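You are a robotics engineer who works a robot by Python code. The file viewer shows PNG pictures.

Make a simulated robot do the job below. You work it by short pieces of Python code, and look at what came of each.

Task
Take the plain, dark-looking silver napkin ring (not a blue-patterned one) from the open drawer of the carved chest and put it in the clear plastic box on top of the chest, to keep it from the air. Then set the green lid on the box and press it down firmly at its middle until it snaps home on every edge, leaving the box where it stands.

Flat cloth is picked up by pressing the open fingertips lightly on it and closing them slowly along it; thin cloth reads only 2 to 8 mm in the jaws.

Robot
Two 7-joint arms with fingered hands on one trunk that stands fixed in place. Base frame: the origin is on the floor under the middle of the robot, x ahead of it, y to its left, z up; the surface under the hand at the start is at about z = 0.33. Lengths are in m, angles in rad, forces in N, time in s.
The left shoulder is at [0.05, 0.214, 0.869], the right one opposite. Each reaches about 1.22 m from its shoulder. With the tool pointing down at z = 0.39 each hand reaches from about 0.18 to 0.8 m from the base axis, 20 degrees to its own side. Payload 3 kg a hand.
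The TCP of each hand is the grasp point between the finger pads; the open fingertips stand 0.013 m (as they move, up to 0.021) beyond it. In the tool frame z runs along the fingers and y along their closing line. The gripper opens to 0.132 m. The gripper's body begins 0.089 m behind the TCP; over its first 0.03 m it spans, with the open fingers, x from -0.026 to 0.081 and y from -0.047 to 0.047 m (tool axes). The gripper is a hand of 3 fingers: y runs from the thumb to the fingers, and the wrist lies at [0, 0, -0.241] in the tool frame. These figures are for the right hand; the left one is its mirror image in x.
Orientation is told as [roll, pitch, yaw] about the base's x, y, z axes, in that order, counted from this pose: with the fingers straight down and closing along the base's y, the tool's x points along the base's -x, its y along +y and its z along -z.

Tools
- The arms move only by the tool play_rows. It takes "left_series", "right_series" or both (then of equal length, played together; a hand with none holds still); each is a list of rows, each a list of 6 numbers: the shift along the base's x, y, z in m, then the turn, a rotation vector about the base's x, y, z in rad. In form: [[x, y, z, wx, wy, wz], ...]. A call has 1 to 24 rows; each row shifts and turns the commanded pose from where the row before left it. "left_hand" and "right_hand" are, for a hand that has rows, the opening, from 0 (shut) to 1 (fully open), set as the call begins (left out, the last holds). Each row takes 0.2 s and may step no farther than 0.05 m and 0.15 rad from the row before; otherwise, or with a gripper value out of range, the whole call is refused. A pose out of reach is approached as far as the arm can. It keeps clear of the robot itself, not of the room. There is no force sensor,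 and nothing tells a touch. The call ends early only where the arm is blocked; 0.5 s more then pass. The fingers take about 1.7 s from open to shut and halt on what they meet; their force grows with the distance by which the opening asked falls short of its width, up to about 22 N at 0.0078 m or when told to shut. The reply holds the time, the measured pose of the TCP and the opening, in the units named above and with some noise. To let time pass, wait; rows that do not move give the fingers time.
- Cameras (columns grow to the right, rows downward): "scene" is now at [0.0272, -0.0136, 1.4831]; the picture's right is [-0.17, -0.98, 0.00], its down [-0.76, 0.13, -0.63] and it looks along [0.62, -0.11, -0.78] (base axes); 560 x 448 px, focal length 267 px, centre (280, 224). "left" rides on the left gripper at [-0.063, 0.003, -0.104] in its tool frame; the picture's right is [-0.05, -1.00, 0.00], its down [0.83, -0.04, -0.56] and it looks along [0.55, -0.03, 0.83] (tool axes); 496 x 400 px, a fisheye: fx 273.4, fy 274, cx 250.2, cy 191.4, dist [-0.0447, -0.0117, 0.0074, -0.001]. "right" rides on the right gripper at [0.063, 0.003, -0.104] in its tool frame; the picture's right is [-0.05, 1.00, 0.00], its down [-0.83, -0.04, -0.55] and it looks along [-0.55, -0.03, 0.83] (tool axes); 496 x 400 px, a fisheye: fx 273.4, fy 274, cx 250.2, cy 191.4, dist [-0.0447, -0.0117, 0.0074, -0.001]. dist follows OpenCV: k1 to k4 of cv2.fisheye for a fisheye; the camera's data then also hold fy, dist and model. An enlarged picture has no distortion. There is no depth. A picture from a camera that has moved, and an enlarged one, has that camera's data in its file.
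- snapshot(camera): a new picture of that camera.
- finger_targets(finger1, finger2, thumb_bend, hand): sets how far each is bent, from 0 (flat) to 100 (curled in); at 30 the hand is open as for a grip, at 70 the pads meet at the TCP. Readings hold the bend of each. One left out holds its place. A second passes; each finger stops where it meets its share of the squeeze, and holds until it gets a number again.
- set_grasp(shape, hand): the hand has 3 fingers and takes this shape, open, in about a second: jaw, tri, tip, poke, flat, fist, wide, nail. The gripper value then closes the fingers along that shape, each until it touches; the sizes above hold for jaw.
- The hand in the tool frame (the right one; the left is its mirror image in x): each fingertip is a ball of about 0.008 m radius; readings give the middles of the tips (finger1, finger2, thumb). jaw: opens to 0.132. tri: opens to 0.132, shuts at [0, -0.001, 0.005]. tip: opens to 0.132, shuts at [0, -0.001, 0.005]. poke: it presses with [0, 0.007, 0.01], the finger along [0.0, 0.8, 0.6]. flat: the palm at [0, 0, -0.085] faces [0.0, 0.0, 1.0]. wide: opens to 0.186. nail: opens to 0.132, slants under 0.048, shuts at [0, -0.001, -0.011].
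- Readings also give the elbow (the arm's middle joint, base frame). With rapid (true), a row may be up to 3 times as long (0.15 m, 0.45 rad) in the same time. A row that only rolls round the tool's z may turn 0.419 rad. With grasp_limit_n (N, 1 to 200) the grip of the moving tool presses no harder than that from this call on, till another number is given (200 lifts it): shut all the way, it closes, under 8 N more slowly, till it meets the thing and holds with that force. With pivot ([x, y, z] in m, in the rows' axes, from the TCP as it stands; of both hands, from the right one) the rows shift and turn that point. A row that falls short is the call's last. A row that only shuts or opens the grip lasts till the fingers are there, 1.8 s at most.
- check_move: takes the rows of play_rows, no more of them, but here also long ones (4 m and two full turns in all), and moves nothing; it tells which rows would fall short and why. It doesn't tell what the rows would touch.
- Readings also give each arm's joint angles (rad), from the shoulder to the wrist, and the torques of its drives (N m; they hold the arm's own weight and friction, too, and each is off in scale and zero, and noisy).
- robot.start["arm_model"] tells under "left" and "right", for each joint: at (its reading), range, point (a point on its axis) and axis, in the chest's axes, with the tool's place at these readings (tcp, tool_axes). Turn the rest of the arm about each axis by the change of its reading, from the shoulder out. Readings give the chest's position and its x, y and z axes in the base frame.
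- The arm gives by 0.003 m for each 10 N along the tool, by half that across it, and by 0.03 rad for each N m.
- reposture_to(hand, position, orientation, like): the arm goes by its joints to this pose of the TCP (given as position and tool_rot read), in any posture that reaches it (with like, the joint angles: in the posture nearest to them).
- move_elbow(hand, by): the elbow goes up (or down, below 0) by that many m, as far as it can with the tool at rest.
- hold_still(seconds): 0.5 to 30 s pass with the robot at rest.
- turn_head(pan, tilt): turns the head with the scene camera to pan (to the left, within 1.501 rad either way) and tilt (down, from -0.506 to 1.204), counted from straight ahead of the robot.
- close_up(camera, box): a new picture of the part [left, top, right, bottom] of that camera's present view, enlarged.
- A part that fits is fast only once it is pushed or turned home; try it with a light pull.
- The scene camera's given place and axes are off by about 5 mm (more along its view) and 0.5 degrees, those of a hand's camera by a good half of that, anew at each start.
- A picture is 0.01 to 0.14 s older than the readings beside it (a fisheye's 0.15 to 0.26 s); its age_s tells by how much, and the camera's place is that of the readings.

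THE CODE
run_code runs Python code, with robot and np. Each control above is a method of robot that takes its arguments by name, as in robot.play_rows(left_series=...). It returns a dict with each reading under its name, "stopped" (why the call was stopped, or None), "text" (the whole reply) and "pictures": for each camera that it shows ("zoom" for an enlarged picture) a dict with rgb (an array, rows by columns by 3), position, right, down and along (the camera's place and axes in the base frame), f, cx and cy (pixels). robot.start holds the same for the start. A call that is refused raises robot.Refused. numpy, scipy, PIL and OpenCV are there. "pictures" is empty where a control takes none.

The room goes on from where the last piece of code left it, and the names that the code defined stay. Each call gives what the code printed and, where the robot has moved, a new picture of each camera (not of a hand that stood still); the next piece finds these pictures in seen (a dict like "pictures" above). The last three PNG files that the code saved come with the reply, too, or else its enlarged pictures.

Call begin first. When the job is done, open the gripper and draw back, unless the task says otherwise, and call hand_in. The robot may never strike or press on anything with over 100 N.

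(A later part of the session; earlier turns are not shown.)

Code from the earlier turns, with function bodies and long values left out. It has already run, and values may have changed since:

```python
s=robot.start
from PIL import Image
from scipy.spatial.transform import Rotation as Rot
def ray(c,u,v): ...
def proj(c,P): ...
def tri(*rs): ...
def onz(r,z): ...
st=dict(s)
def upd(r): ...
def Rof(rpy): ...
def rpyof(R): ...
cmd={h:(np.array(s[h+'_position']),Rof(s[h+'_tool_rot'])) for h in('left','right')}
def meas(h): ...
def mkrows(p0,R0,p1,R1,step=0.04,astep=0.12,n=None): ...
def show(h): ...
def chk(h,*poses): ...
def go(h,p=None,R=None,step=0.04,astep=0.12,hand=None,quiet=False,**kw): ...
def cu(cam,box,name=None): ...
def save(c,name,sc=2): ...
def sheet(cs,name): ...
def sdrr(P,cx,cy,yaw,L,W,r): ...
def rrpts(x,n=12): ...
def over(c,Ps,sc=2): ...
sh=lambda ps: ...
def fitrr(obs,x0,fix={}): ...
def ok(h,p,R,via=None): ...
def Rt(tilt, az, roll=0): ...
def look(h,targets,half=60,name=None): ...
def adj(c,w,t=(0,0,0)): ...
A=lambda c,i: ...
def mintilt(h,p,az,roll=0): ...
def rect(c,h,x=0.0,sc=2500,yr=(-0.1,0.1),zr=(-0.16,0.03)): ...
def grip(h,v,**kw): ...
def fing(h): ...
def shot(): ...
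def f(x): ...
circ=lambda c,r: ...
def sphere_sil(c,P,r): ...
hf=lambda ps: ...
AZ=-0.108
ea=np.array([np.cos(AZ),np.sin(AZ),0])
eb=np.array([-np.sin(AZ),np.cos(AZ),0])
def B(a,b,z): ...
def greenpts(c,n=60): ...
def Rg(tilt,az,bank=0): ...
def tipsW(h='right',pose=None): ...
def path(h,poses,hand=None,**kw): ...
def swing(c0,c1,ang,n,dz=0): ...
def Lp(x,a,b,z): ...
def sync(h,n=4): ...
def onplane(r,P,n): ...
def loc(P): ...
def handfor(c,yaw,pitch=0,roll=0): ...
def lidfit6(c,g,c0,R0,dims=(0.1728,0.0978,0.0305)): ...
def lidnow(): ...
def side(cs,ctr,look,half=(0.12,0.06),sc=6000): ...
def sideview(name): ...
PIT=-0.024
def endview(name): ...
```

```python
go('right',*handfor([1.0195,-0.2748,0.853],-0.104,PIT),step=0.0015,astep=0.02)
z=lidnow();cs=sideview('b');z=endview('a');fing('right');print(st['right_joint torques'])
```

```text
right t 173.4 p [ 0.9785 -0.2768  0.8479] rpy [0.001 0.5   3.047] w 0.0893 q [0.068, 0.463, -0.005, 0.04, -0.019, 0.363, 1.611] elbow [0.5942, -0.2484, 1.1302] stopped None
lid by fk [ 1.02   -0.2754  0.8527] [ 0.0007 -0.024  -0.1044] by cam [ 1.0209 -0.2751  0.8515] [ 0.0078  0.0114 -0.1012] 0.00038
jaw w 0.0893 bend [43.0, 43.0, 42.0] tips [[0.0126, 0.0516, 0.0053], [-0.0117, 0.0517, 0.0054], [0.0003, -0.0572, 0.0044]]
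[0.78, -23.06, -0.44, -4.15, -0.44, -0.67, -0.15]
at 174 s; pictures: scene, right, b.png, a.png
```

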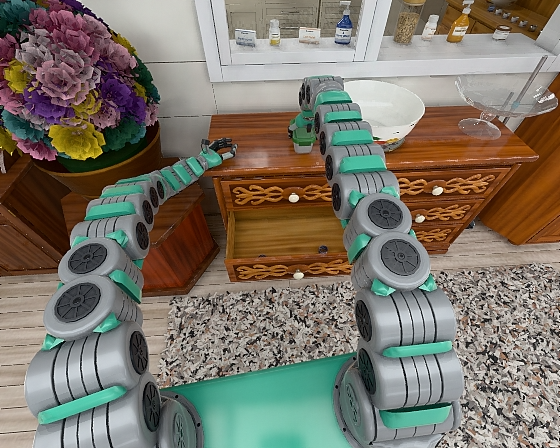

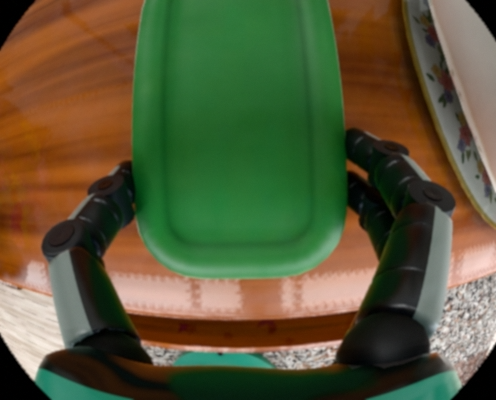

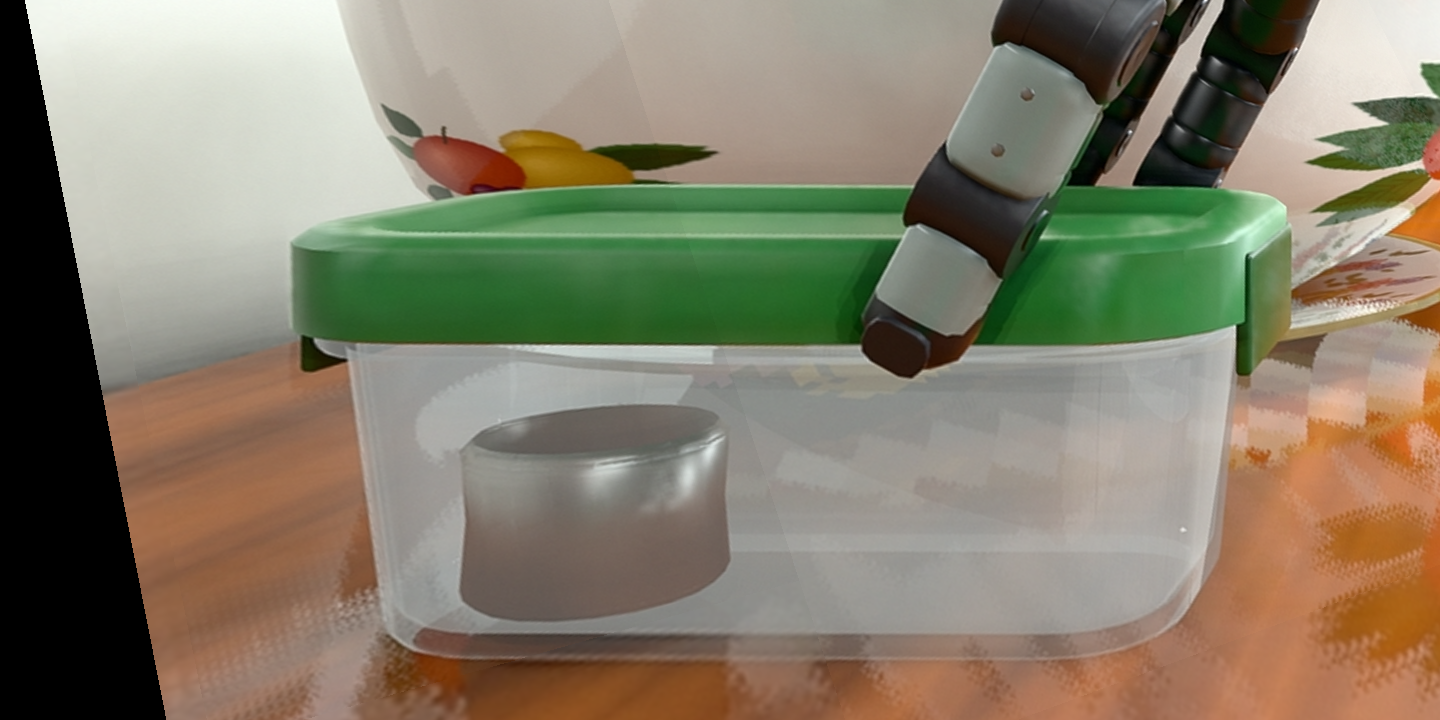

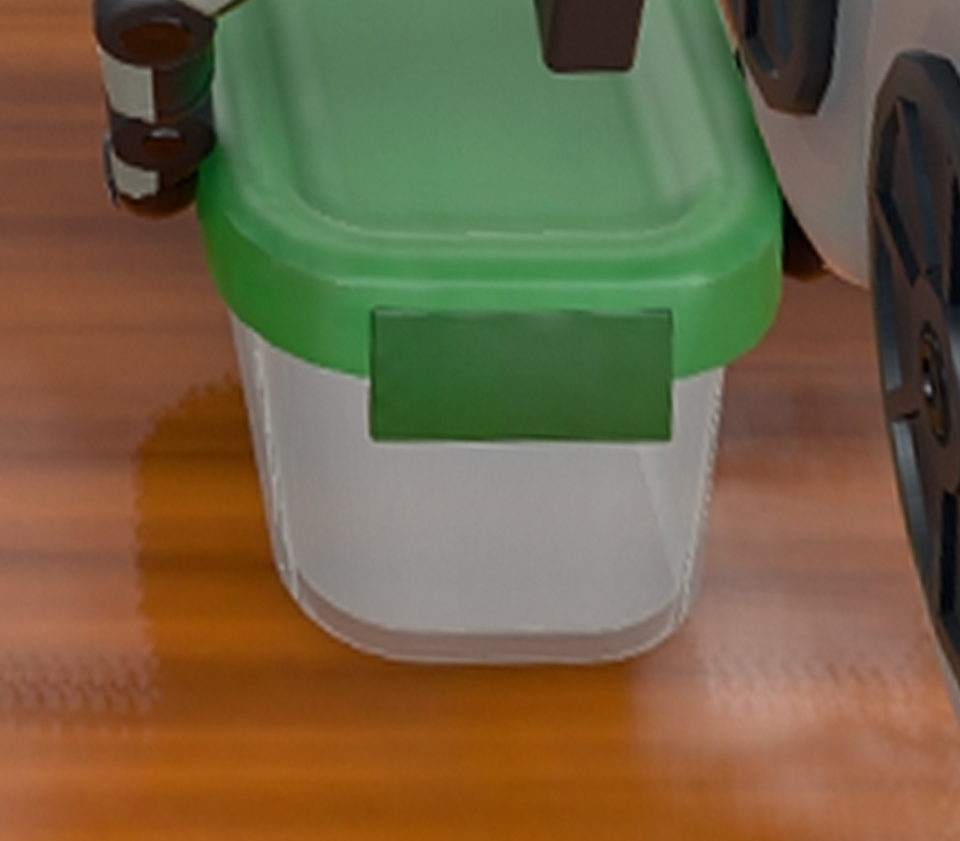

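```python
go('right',*handfor([1.0195,-0.2748,0.8485],-0.104,PIT),step=0.0015,astep=0.02)
z=lidnow();cs=sideview('b');fing('right');print(st['right_joint torques'])
```

```text
right t 175.5 p [ 0.9777 -0.2756  0.8426] rpy [0.003 0.5   3.05 ] w 0.0893 q [0.12, 0.464, -0.04, 0.044, -0.017, 0.36, 1.634] elbow [0.5939, -0.2508, 1.1288] stopped None
lid by fk [ 1.0192 -0.2743  0.8473] [-0.0002 -0.026  -0.1048] by cam [ 1.0191 -0.2746  0.8471] [ 0.007   0.0136 -0.1043] 0.00035
jaw w 0.0893 bend [43.0, 43.0, 42.0] tips [[0.0126, 0.0516, 0.0053], [-0.0117, 0.0517, 0.0054], [0.0003, -0.0572, 0.0044]]
[1.56, -23.88, -0.44, -4.07, -0.44, -0.66, -0.12]
at 176 s; pictures: scene, right, b.png
```

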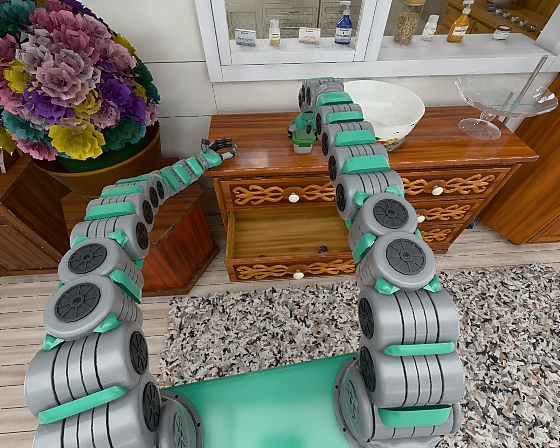

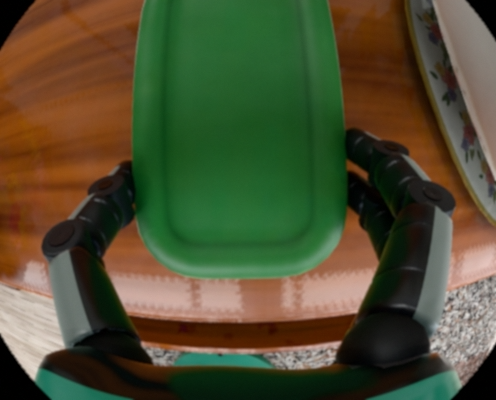

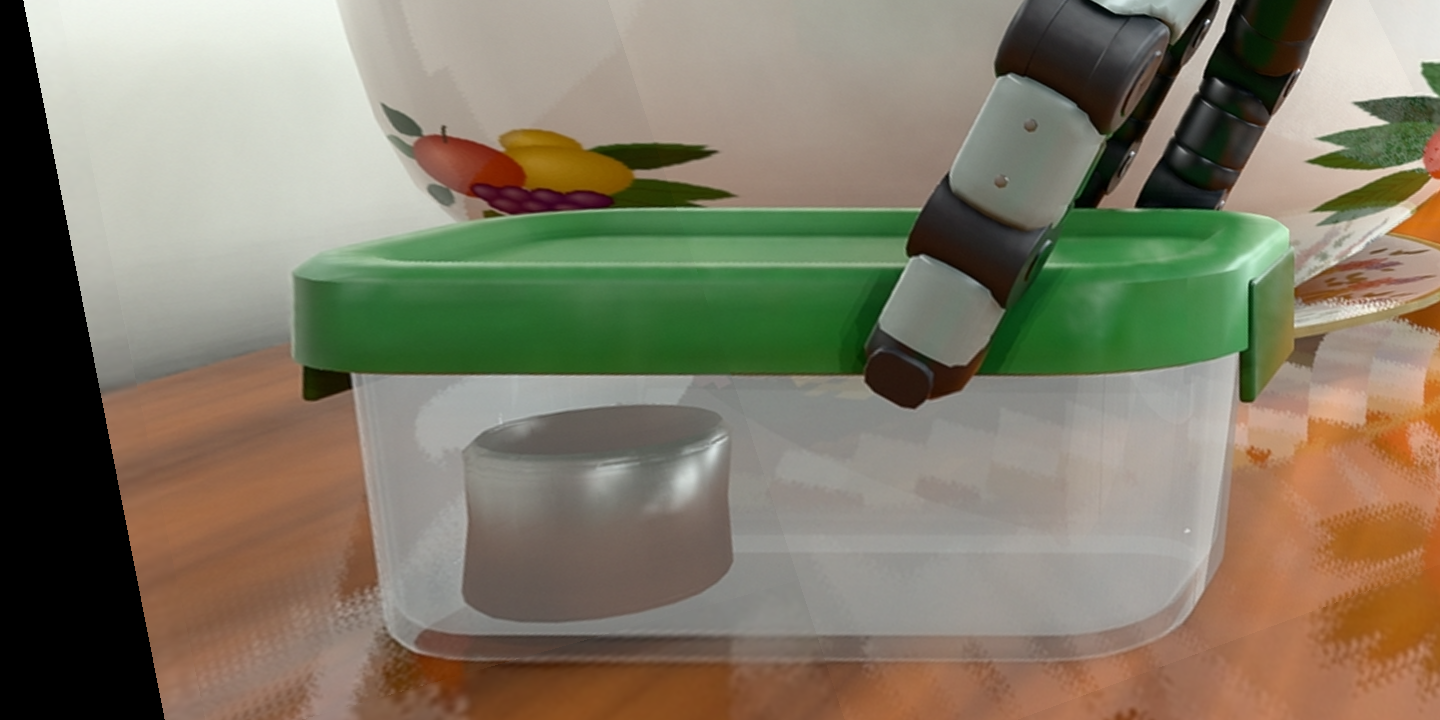

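```python
go('right',*handfor([1.0197,-0.2748,0.8455],-0.104,PIT),step=0.0015,astep=0.02)
z=lidnow();cs=sideview('b');fing('right');print(st['right_joint torques'])
```

```text
right t 177.3 p [ 0.9789 -0.2749  0.8403] rpy [0.002 0.503 3.048] w 0.0893 q [0.12, 0.466, -0.04, 0.04, -0.017, 0.36, 1.632] elbow [0.5935, -0.2491, 1.1268] stopped None
lid by fk [ 1.0202 -0.2736  0.8448] [-0.0002 -0.026  -0.1048] by cam [ 1.0198 -0.2733  0.8428] [ 0.0095  0.0196 -0.1012] 0.00036
jaw w 0.0893 bend [43.0, 43.0, 42.0] tips [[0.0126, 0.0516, 0.0053], [-0.0117, 0.0517, 0.0054], [0.0003, -0.0572, 0.0044]]
[1.72, -23.16, -0.78, -4.45, -0.44, -0.73, -0.14]
at 178 s; pictures: scene, b.png
```

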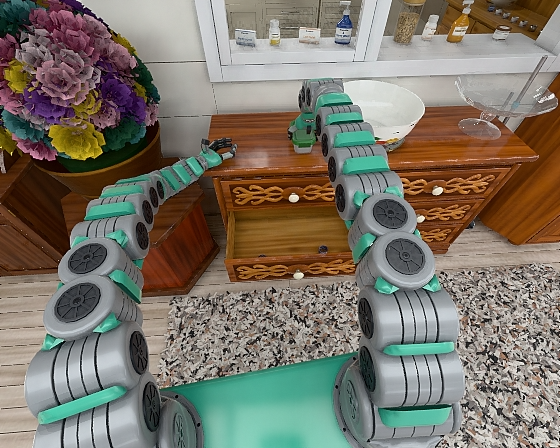

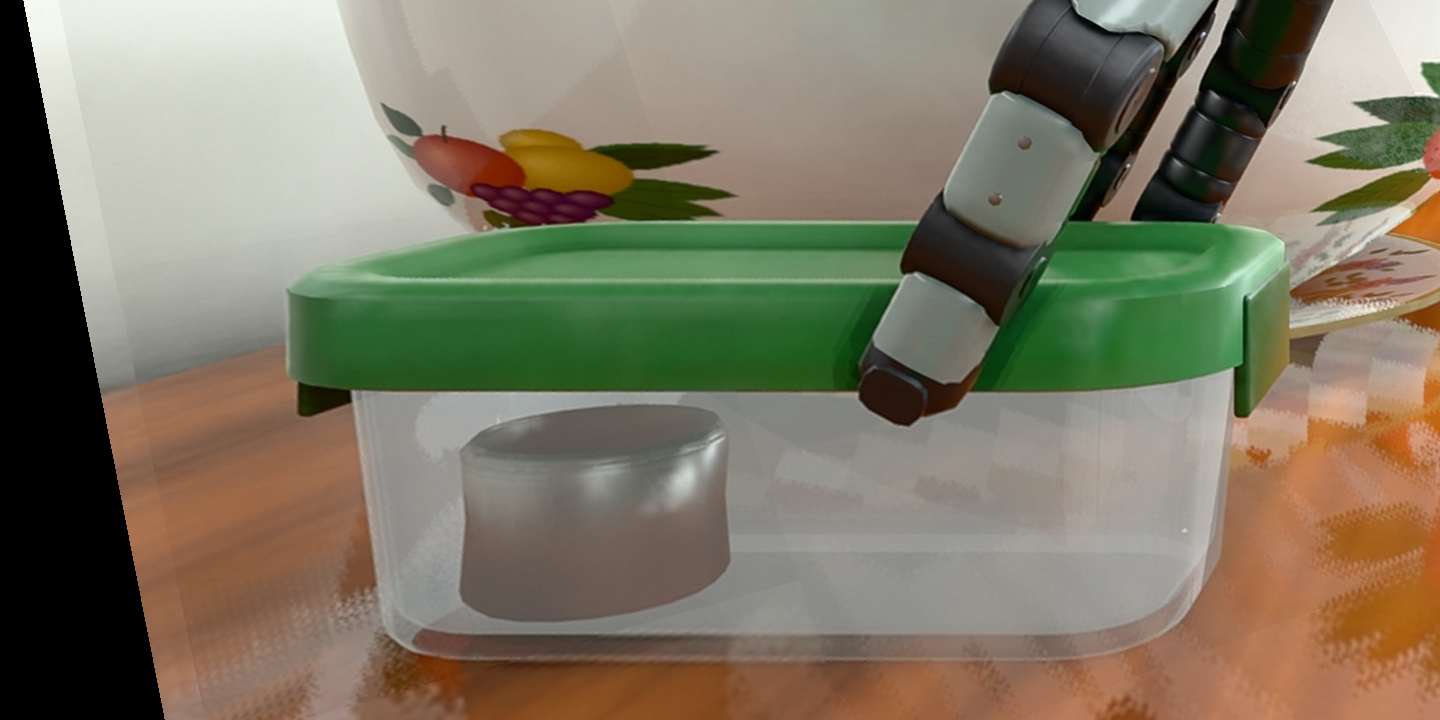

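```python
go('right',*handfor([1.0195,-0.2750,0.843],-0.104,PIT),step=0.0015,astep=0.02)
z=lidnow();cs=sideview('a');fing('right');print(st['right_joint torques'])
grip('right',0.9);upd(robot.hold_still(seconds=1));fing('right');show('right')
cs=sideview('b')
```

```text
right t 179.0 p [ 0.9773 -0.2761  0.839 ] rpy [0.002 0.503 3.05 ] w 0.0892 q [0.119, 0.464, -0.04, 0.045, -0.017, 0.356, 1.632] elbow [0.5906, -0.2497, 1.127] stopped None
lid by fk [ 1.0186 -0.2747  0.8437] [-0.0002 -0.026  -0.1028] by cam [ 1.0198 -0.2741  0.8427] [ 0.0067  0.0164 -0.1014] 0.00039
jaw w 0.0892 bend [43.0, 43.0, 42.0] tips [[0.0126, 0.0516, 0.0053], [-0.0117, 0.0517, 0.0054], [0.0003, -0.0572, 0.0044]]
[1.25, -12.61, -0.67, 2.81, -0.38, 1.57, -0.18]
jaw w 0.1172 bend [34.0, 34.0, 35.0] tips [[0.0125, 0.0678, 0.0047], [-0.0118, 0.0668, 0.0055], [0.0002, -0.0693, 0.0038]]
right t 182.5 p [ 0.9773 -0.2764  0.8373] rpy [0.002 0.503 3.048] w 0.1172 q [0.119, 0.466, -0.04, 0.044, -0.017, 0.356, 1.632] elbow [0.5922, -0.2492, 1.126] stopped None
at 183 s; pictures: scene, right, a.png, b.png
```

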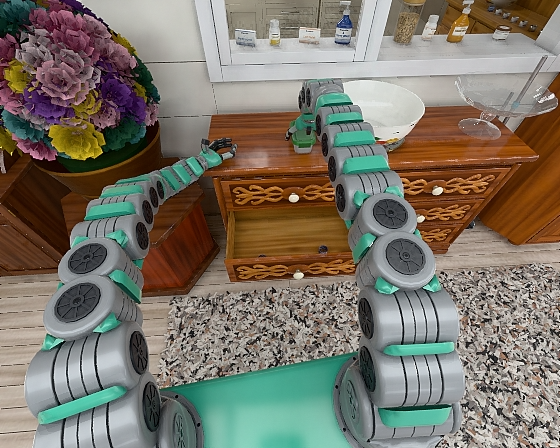

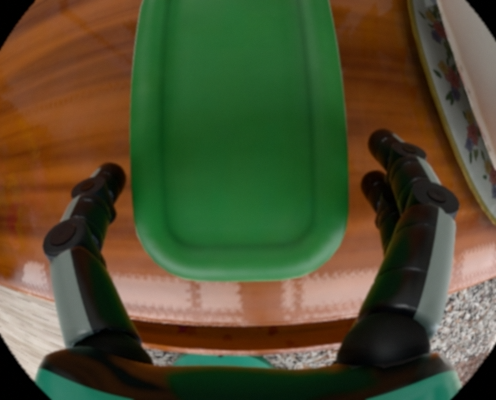

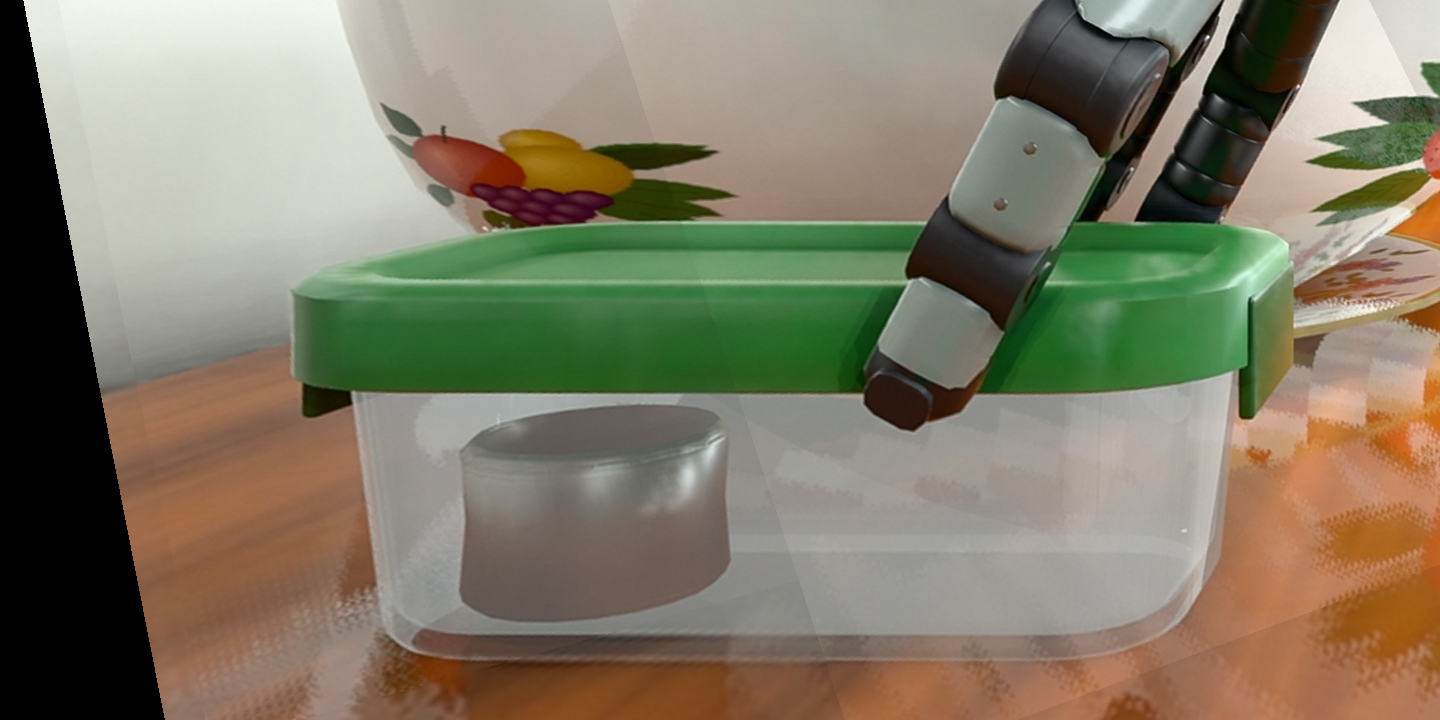

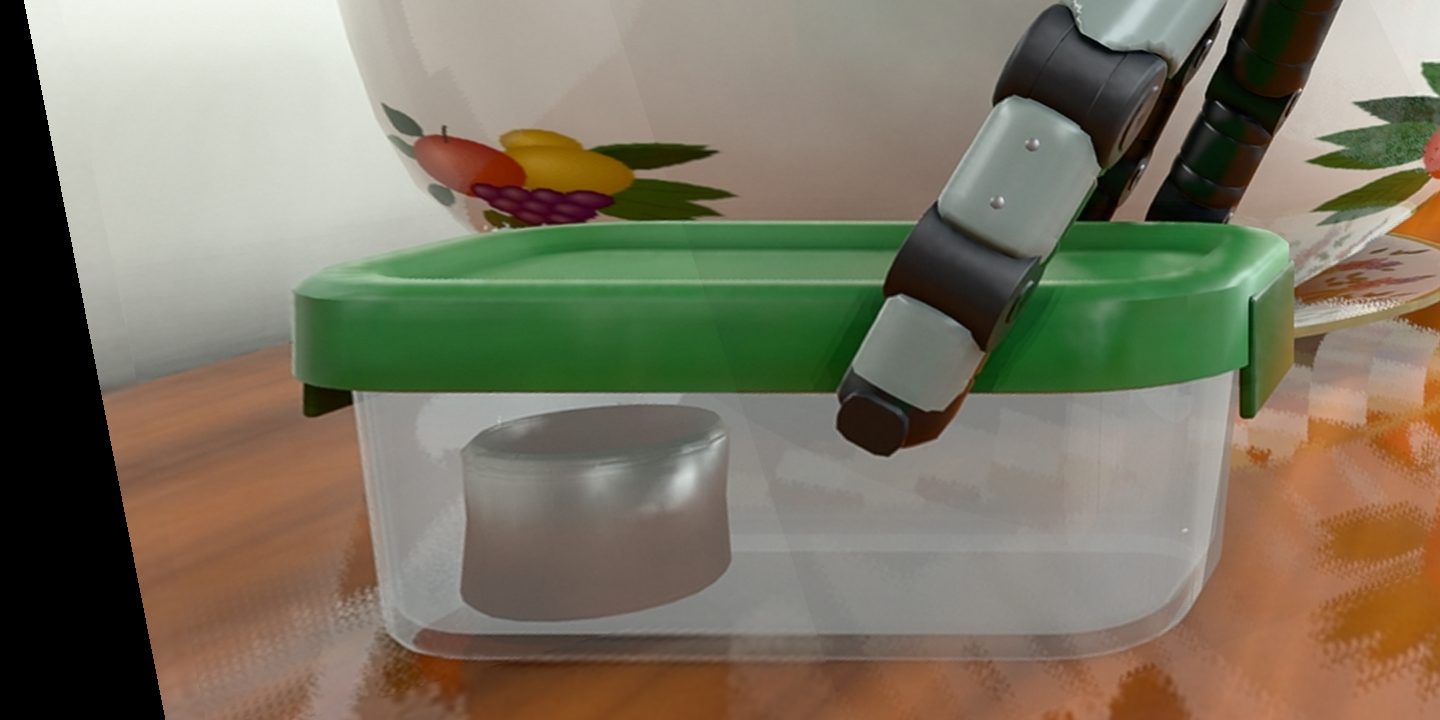

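```python
ref_side=side(cs,B(0,0.047,0.838),-eb)
p,R=cmd['right']
go('right',p+[-0.003,0,0.05],R,step=0.01)
grip('right',0.0,grasp_limit_n=200);upd(robot.hold_still(seconds=1));fing('right')
tp=np.array(st['right_fingertips'])
best=None
for ro in np.arange(-1,1,0.01):
    R=Rt(0.68,AZ,np.pi+ro);T=tp@R.T
    if best is None or abs(T[1,2]-T[2,2])<best[0]: best=(abs(T[1,2]-T[2,2]),ro,R,T)
print(best[1],best[3]);Rpz=best[2];midt=(best[3][1]+best[3][2])/2
LC=np.array([1.0185,-0.2765,0.848])
Pz=LC-midt;print(Pz)
print(ok('right',Pz-[0,0,0.03],Rpz,[(Pz+[-0.01,0,0.04],Rpz),(Pz+[0,0,0.015],Rpz)]))
```

```text
right t 184.2 p [ 0.9742 -0.2766  0.8885] rpy [0.002 0.503 3.048] w 0.1172 q [0.112, 0.454, -0.033, 0.024, -0.014, 0.393, 1.625] elbow [0.5865, -0.2511, 1.1542] stopped None
jaw w 0.0 bend [73.0, 73.0, 73.0] tips [[0.0124, -0.0002, 0.004], [-0.0118, 0.0004, 0.0036], [-0.0009, -0.0029, 0.002]]
0.9900000000000018 [[ 0.0088  0.0096  0.0011]
 [-0.0036 -0.0098 -0.0067]
 [-0.0009  0.0009 -0.0034]]
[ 1.0207 -0.2721  0.853 ]
(True, 'every row is in reach')
at 190 s; pictures: scene, right
```

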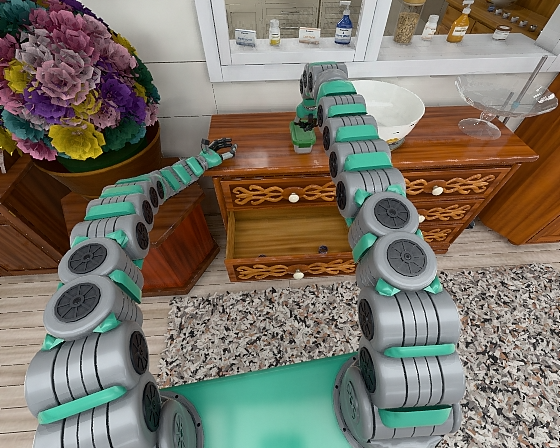

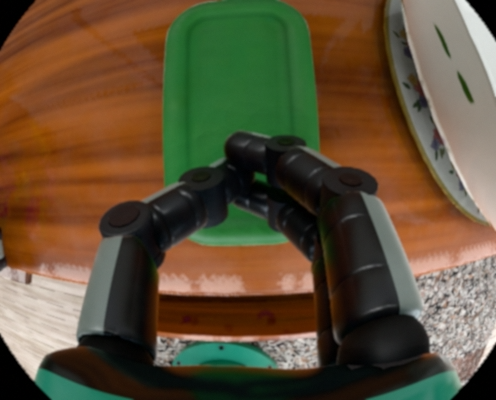

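```python
Rpz=Rt(0.68,AZ,-np.pi/2);T=tp@Rpz.T;print(T)
Pz=LC-T[:2].mean(0);print(Pz)
print(ok('right',Pz-[0,0,0.03],Rpz,[(Pz+[-0.02,0,0.05],Rpz),(Pz+[0,0,0.015],Rpz)]))
go('right',Pz+[-0.02,0,0.05],Rpz,step=0.01,astep=0.1)
go('right',Pz+[0,0,0.010],Rpz,step=0.008);m=sync('right',2);print(m[0]-cmd['right'][0],Rot.from_matrix(m[1]@Rpz.T).as_rotvec());print(tipsW(pose=m));print(st['right_joint torques'])
cs=sideview('b')
z=cu('right',[60,0,440,380]);g=greenpts(z,100)
sheet([over(z,[rrpts([1.0185,-0.2765,-0.104,0.1728,0.0978,0.0305,0.843])])],'a')
```

```text
[[ 0.0037  0.0121 -0.0032]
 [ 0.0013 -0.012  -0.0025]
 [-0.0011 -0.0008 -0.0034]]
[ 1.016  -0.2765  0.8509]
(True, 'every row is in reach')
right t 194.1 p [ 0.9966 -0.2758  0.9015] rpy [ 0.678  0.    -1.683] w 0.0 q [0.468, 0.449, -0.281, 0.037, -0.033, 0.318, 0.244] elbow [0.57, -0.2707, 1.1443] stopped None
right t 195.8 p [ 1.0155 -0.2753  0.8589] rpy [ 0.678  0.002 -1.684] w 0.0 q [0.403, 0.501, -0.241, -0.007, -0.11, 0.332, 0.229] elbow [0.5868, -0.2692, 1.0921] stopped None
[-0.0004  0.0011 -0.0017] [ 0.0022  0.0018 -0.0052]
[[ 1.0193 -0.2633  0.856 ]
 [ 1.0168 -0.2874  0.8566]
 [ 1.0145 -0.2762  0.8558]]
[1.57, -20.34, -0.01, -4.16, -0.63, -0.6, -0.08]
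at 197 s; pictures: scene, right, b.png, a.png
```

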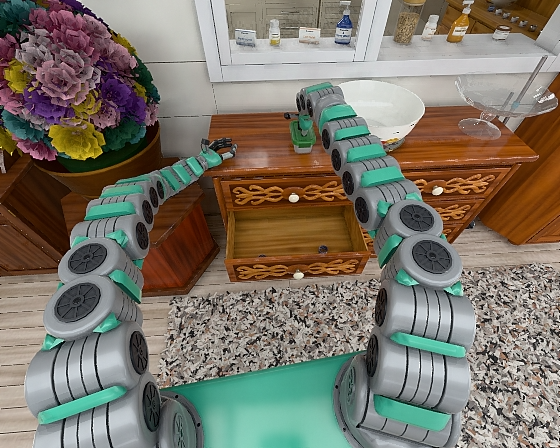

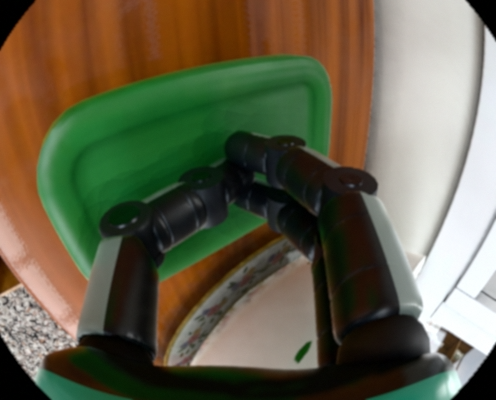

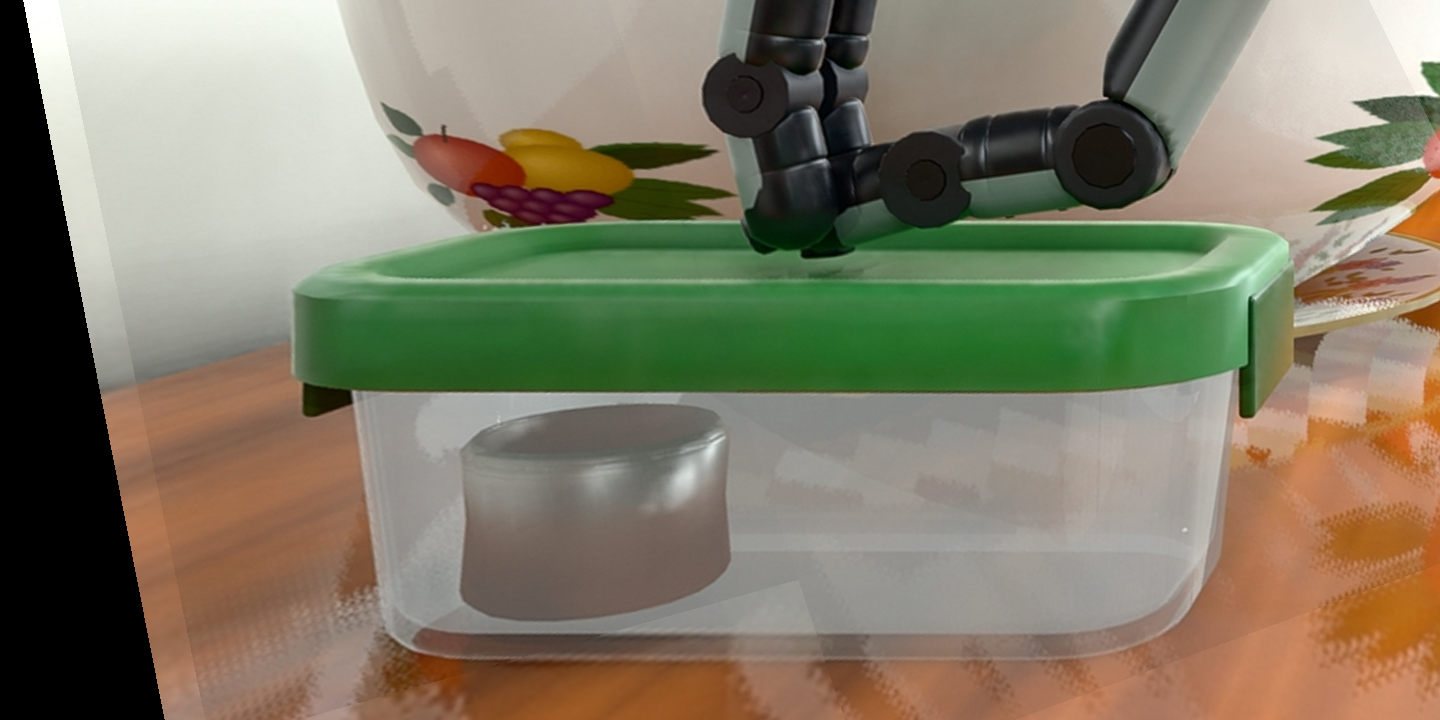

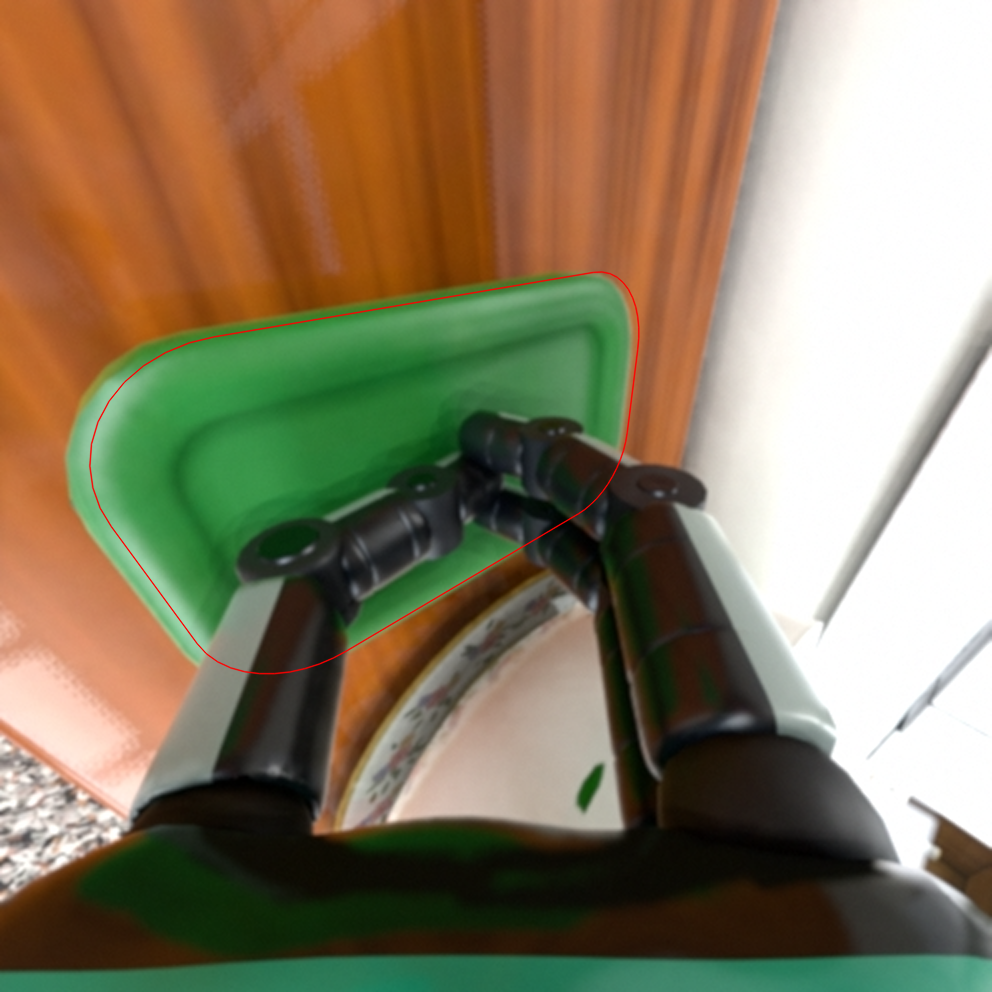

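```python
AM=s['arm_model']['right']
def fk(q):
    P=np.array(AM['tcp'],float)
    for i in range(6,-1,-1):
        w=np.array(AM['axis'][i])*(q[i]-AM['at'][i]);o=np.array(AM['point'][i])
        P=o+Rot.from_rotvec(w).apply(P-o)
    return P+np.array(s['chest position'])
def jac(q):
    q=np.array(q,float);return np.array([(fk(q+1e-4*e)-fk(q-1e-4*e))/2e-4 for e in np.eye(7)])
J=jac(st['right_joint angles']);print(fk(st['right_joint angles']),meas('right')[0]);print(J.T)
def tq(n=3):
    t=[]
    for i in range(n): upd(robot.hold_still(seconds=0.5));t.append(st['right_joint torques'])
    return np.mean(t,0)
tau0=tq()
def lidh():
    z=cu('left',[305,35,385,115]);im=side([z],B(0,0.047,0.838),-eb)['rgb'].astype(float)
    g=im[...,1]-im[...,0];out=[]
    for x in(420,620):
        col=g[330:440,x-25:x+25].mean(1);th=(col[:20].mean()+col[-15:].mean())/2;k=np.where(col<th)[0][0]
        out.append(round(330+k-1+(col[k-1]-th)/(col[k-1]-col[k]),1))
    return out
def press(dz):
    r=go('right',Pz+[0,0,dz],Rpz,step=0.001,quiet=True) if False else path('right',[(cmd['right'][0]+(Pz+[0,0,dz]-cmd['right'][0])*k/3,Rpz) for k in(1,2,3)])
    d=tq(1)-tau0;Fe=-np.linalg.lstsq(J,d,rcond=None)[0]
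    print('  dz',dz,'meas dz',round(meas('right')[0][2]-Pz[2],4),'dtau',d,'F',Fe.round(1),'Fz only',(-d[[1,3,5]]/J[[1,3,5],2]).round(1),'lid',lidh(),'tips',st['right_fingertips'])
    return Fe
print(lidh())
for dz in(0.005,0.002,-0.001,-0.004):
    Fe=press(dz)
    if np.linalg.norm(Fe)>30:break
cs=sideview('b')
```

```text
[ 0.9048 -0.2856  0.7513] [ 1.0156 -0.2754  0.8592]
[[-0.0729 -0.9596  0.0345 -1.0806 -0.0207 -0.5648 -0.0001]
 [-0.8543  0.4091 -1.3111 -0.1344  0.3041 -0.1012 -0.    ]
 [ 0.     -2.3186  0.037  -1.5959 -0.0433 -0.4413 -0.    ]]
[np.float64(394.2), np.float64(395.6)]
right t 199.3 p [ 1.014  -0.2759  0.8559] rpy [ 0.678  0.002 -1.684] w 0.0 q [0.405, 0.499, -0.241, -0.003, -0.112, 0.326, 0.232] elbow [0.5848, -0.2707, 1.0912] stopped None
  dz 0.005 meas dz 0.0048 dtau [-0.25    5.6367  0.2733  4.4967  0.2167  1.44   -0.0267] F [1.  0.1 2.1] Fz only [2.4 2.8 3.3] lid [np.float64(394.8), np.float64(396.3)] tips [[0.0124, -0.0002, 0.004], [-0.0118, 0.0004, 0.0036], [-0.0009, -0.0029, 0.002]]
right t 200.6 p [ 1.0152 -0.2767  0.8556] rpy [ 0.678  0.002 -1.684] w 0.0 q [0.405, 0.501, -0.241, -0.003, -0.112, 0.326, 0.232] elbow [0.5893, -0.2722, 1.0927] stopped None
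  dz 0.002 meas dz 0.0046 dtau [ 0.     14.2167  0.4033 11.2867  0.2567  2.92    0.0033] F [1.5 0.4 5.7] Fz only [6.1 7.1 6.6] lid [np.float64(394.7), np.float64(396.0)] tips [[0.0124, -0.0002, 0.004], [-0.0123, 0.0006, 0.0044], [0.0002, -0.0015, 0.0013]]
right t 202.2 p [ 1.0153 -0.2767  0.8555] rpy [ 0.685  0.001 -1.685] w 0.0 q [0.407, 0.499, -0.243, 0.002, -0.112, 0.321, 0.234] elbow [0.586, -0.271, 1.09] stopped None
  dz -0.001 meas dz 0.0043 dtau [ 0.51   21.3167  0.4533 17.5167  0.3767  4.94   -0.0267] F [3.8 0.6 7.9] Fz only [ 9.2 11.  11.2] lid [np.float64(395.2), np.float64(396.4)] tips [[0.012, 0.0032, 0.0049], [-0.0115, 0.0034, 0.0043], [0.0002, -0.0015, 0.0013]]
right t 203.7 p [ 1.0154 -0.2767  0.8551] rpy [ 0.686  0.004 -1.681] w 0.0 q [0.407, 0.499, -0.243, 0.002, -0.112, 0.321, 0.234] elbow [0.5881, -0.2735, 1.0919] stopped None
  dz -0.004 meas dz 0.0042 dtau [ 0.01   32.0867  0.8933 25.6767  0.3667  7.03    0.0733] F [ 4.3  0.8 12.4] Fz only [13.8 16.1 15.9] lid [np.float64(405.1), np.float64(406.8)] tips [[0.0114, 0.0021, 0.005], [-0.012, 0.0033, 0.0051], [0.0002, -0.0015, 0.0013]]
at 204 s; pictures: scene, right, b.png
```

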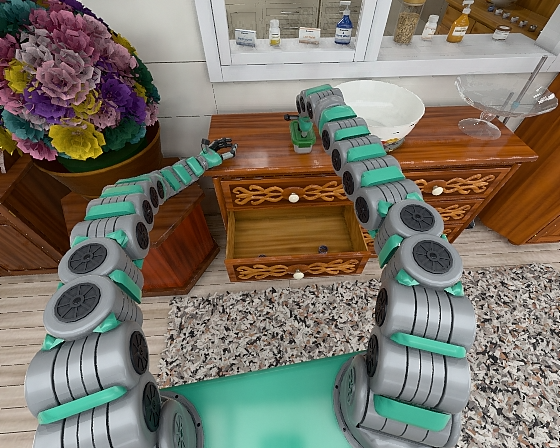

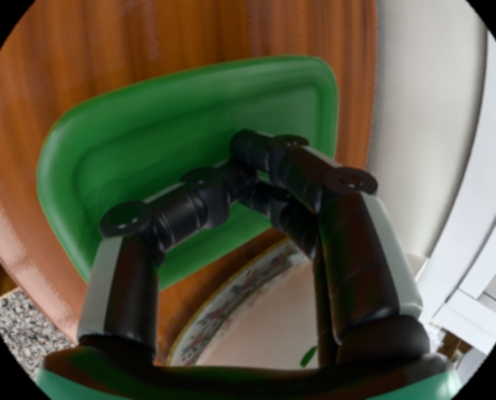

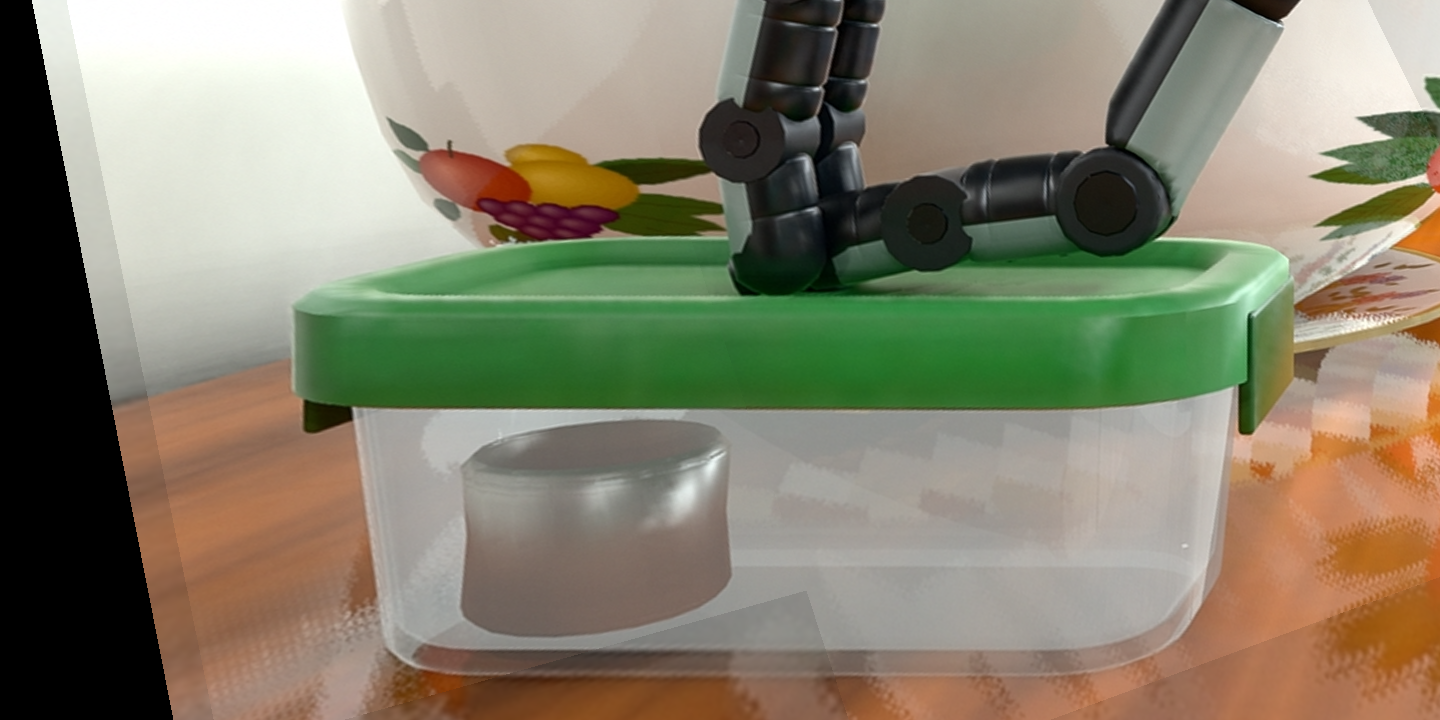

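```python
FIX={k:cs[0][k] for k in('position','right','down','along')}
def sideview(name=None):
    cs=[cu('left',[300,25,450,175]),cu('left',[305,35,385,115]),cu('left',[365,55,445,135])]
    for c in cs:c.update(FIX)
    im=side(cs,B(0,0.047,0.838),-eb)
    if name:Image.fromarray(im['rgb']).save(name+'.png')
    return im
def lidh():
    im=sideview()['rgb'].astype(float)
    g=im[...,1]-im[...,0];out=[]
    for x in(420,800,1080):
        col=g[350:460,x-25:x+25].mean(1);th=(col[:20].mean()+col[-15:].mean())/2;k=np.where(col<th)[0][0]
        out.append(float(round(350+k-1+(col[k-1]-th)/(col[k-1]-col[k]),1)))
    return out
print(lidh())
for dz in(-0.007,-0.010,-0.013):
    Fe=press(dz)
    if st['stopped'] or st['right_joint torques'][1]-tau0[1]>60:break
im=sideview('b')
```

```text
[405.1, 405.6, 406.1]
right t 205.0 p [ 1.0159 -0.2758  0.8536] rpy [ 0.69   0.002 -1.684] w 0.0 q [0.412, 0.494, -0.246, 0.009, -0.108, 0.312, 0.239] elbow [0.5877, -0.2705, 1.0946] stopped None
  dz -0.007 meas dz 0.0026 dtau [ 0.41   43.7367  0.2633 37.0567  0.4867 10.14    0.0133] F [ 9.3  0.7 15.6] Fz only [18.9 23.2 23. ] lid [405.2, 405.5, 406.0] tips [[0.0126, 0.0024, 0.0054], [-0.012, 0.0033, 0.0051], [0.0007, -0.0009, 0.001]]
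right t 206.4 p [ 1.0156 -0.2758  0.8531] rpy [ 0.694  0.002 -1.682] w 0.0 q [0.415, 0.492, -0.248, 0.014, -0.108, 0.307, 0.244] elbow [0.584, -0.2704, 1.0931] stopped None
  dz -0.01 meas dz 0.0011 dtau [ 1.46   58.7267  0.9933 51.9967  0.7967 15.24   -0.0167] F [16.9  1.6 19.2] Fz only [25.3 32.6 34.5] lid [405.8, 406.2, 406.5] tips [[0.0117, 0.004, 0.0047], [-0.012, 0.0033, 0.0051], [0.0007, -0.0009, 0.001]]
right t 207.7 p [ 1.0158 -0.2763  0.8519] rpy [ 0.697  0.002 -1.682] w 0.0 q [0.415, 0.49, -0.248, 0.016, -0.108, 0.305, 0.244] elbow [0.5844, -0.2704, 1.0955] stopped None
  dz -0.013 meas dz 0.001 dtau [ 0.95   69.1967  1.5433 59.2867  0.6267 16.52   -0.0767] F [15.5  1.9 24.5] Fz only [29.8 37.1 37.4] lid [406.6, 406.8, 407.2] tips [[0.0117, 0.004, 0.0047], [-0.012, 0.0033, 0.0051], [0.0002, -0.001, -0.0001]]
at 208 s; pictures: scene, b.png
```

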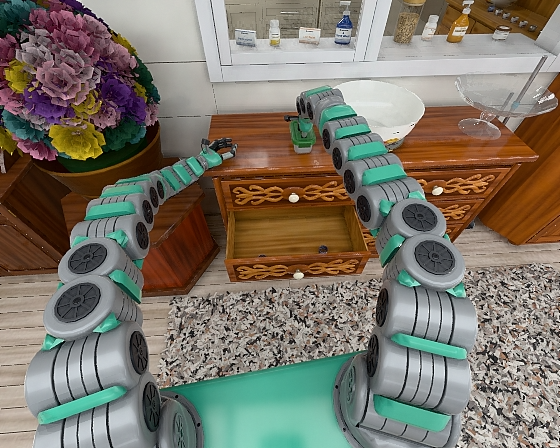

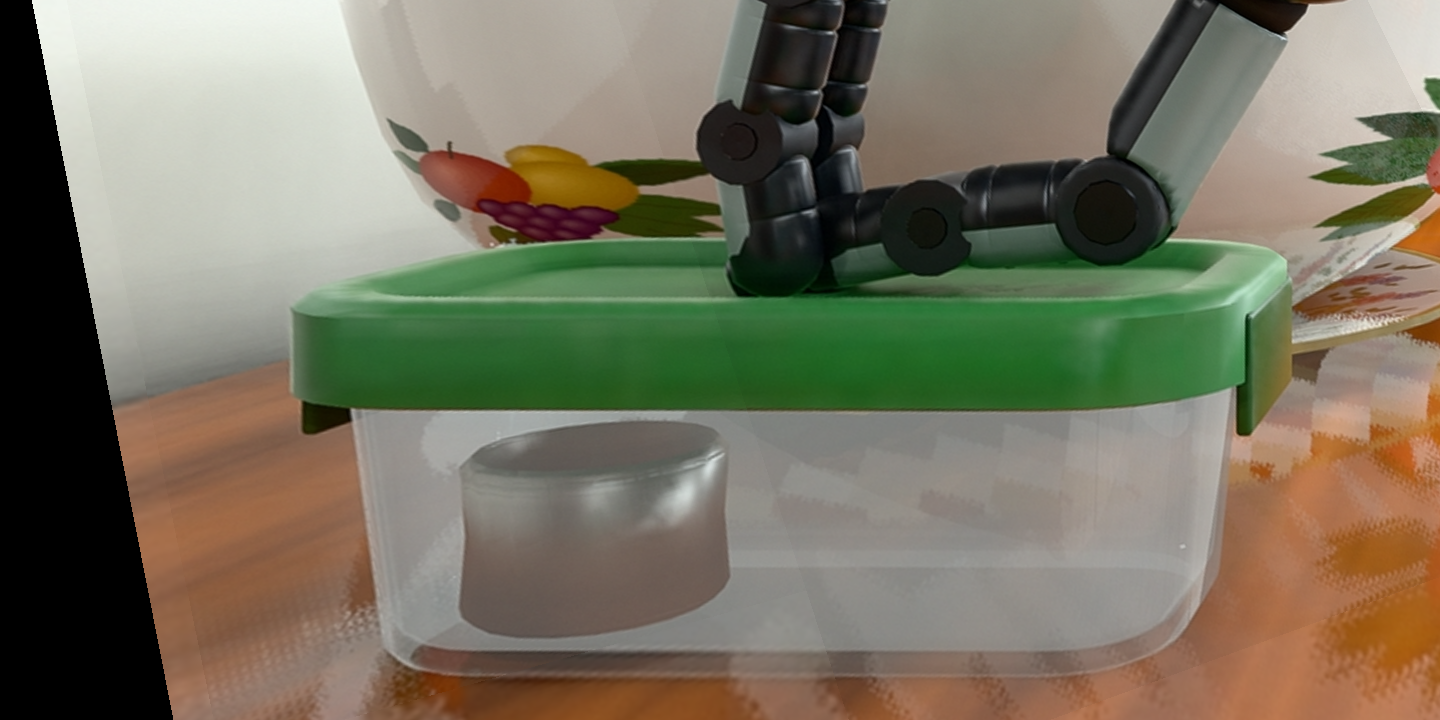

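```python
t=[]
for i in range(3):
    upd(robot.hold_still(seconds=0.5));t.append(st['left_joint torques'])
print(np.mean(t,0),st['left_joint angles'],st['left_elbow'],st['left_position'],meas('left')[1][:,2])
print(st['right_joint torques'],lidh())
go('right',Pz+[0,0,0.012],Rpz,step=0.003);upd(robot.hold_still(seconds=1));print(lidh(),st['right_joint torques'])
im=sideview('b')
```

```text
[  0.8133 -25.1267   0.8867  -6.31     0.8067  -0.42     0.11  ] [0.164, 0.525, -0.063, 0.168, -1.117, -0.346, 2.346] [0.5926, 0.2623, 0.9821] [0.9847, 0.0241, 0.8341] [ 0.6621 -0.7491 -0.0193]
[2.19, 46.85, 1.01, 54.83, 0.0, 15.85, -0.18] [406.2, 406.6, 406.9]
right t 212.0 p [ 1.0161 -0.2773  0.8618] rpy [ 0.681  0.    -1.683] w 0.0 q [0.408, 0.503, -0.244, -0.01, -0.112, 0.335, 0.229] elbow [0.5884, -0.2706, 1.0938] stopped None
[402.3, 403.0, 403.5] [1.71, -21.08, 0.18, -3.9, -0.56, -0.42, -0.15]
at 213 s; pictures: scene, right, b.png
```

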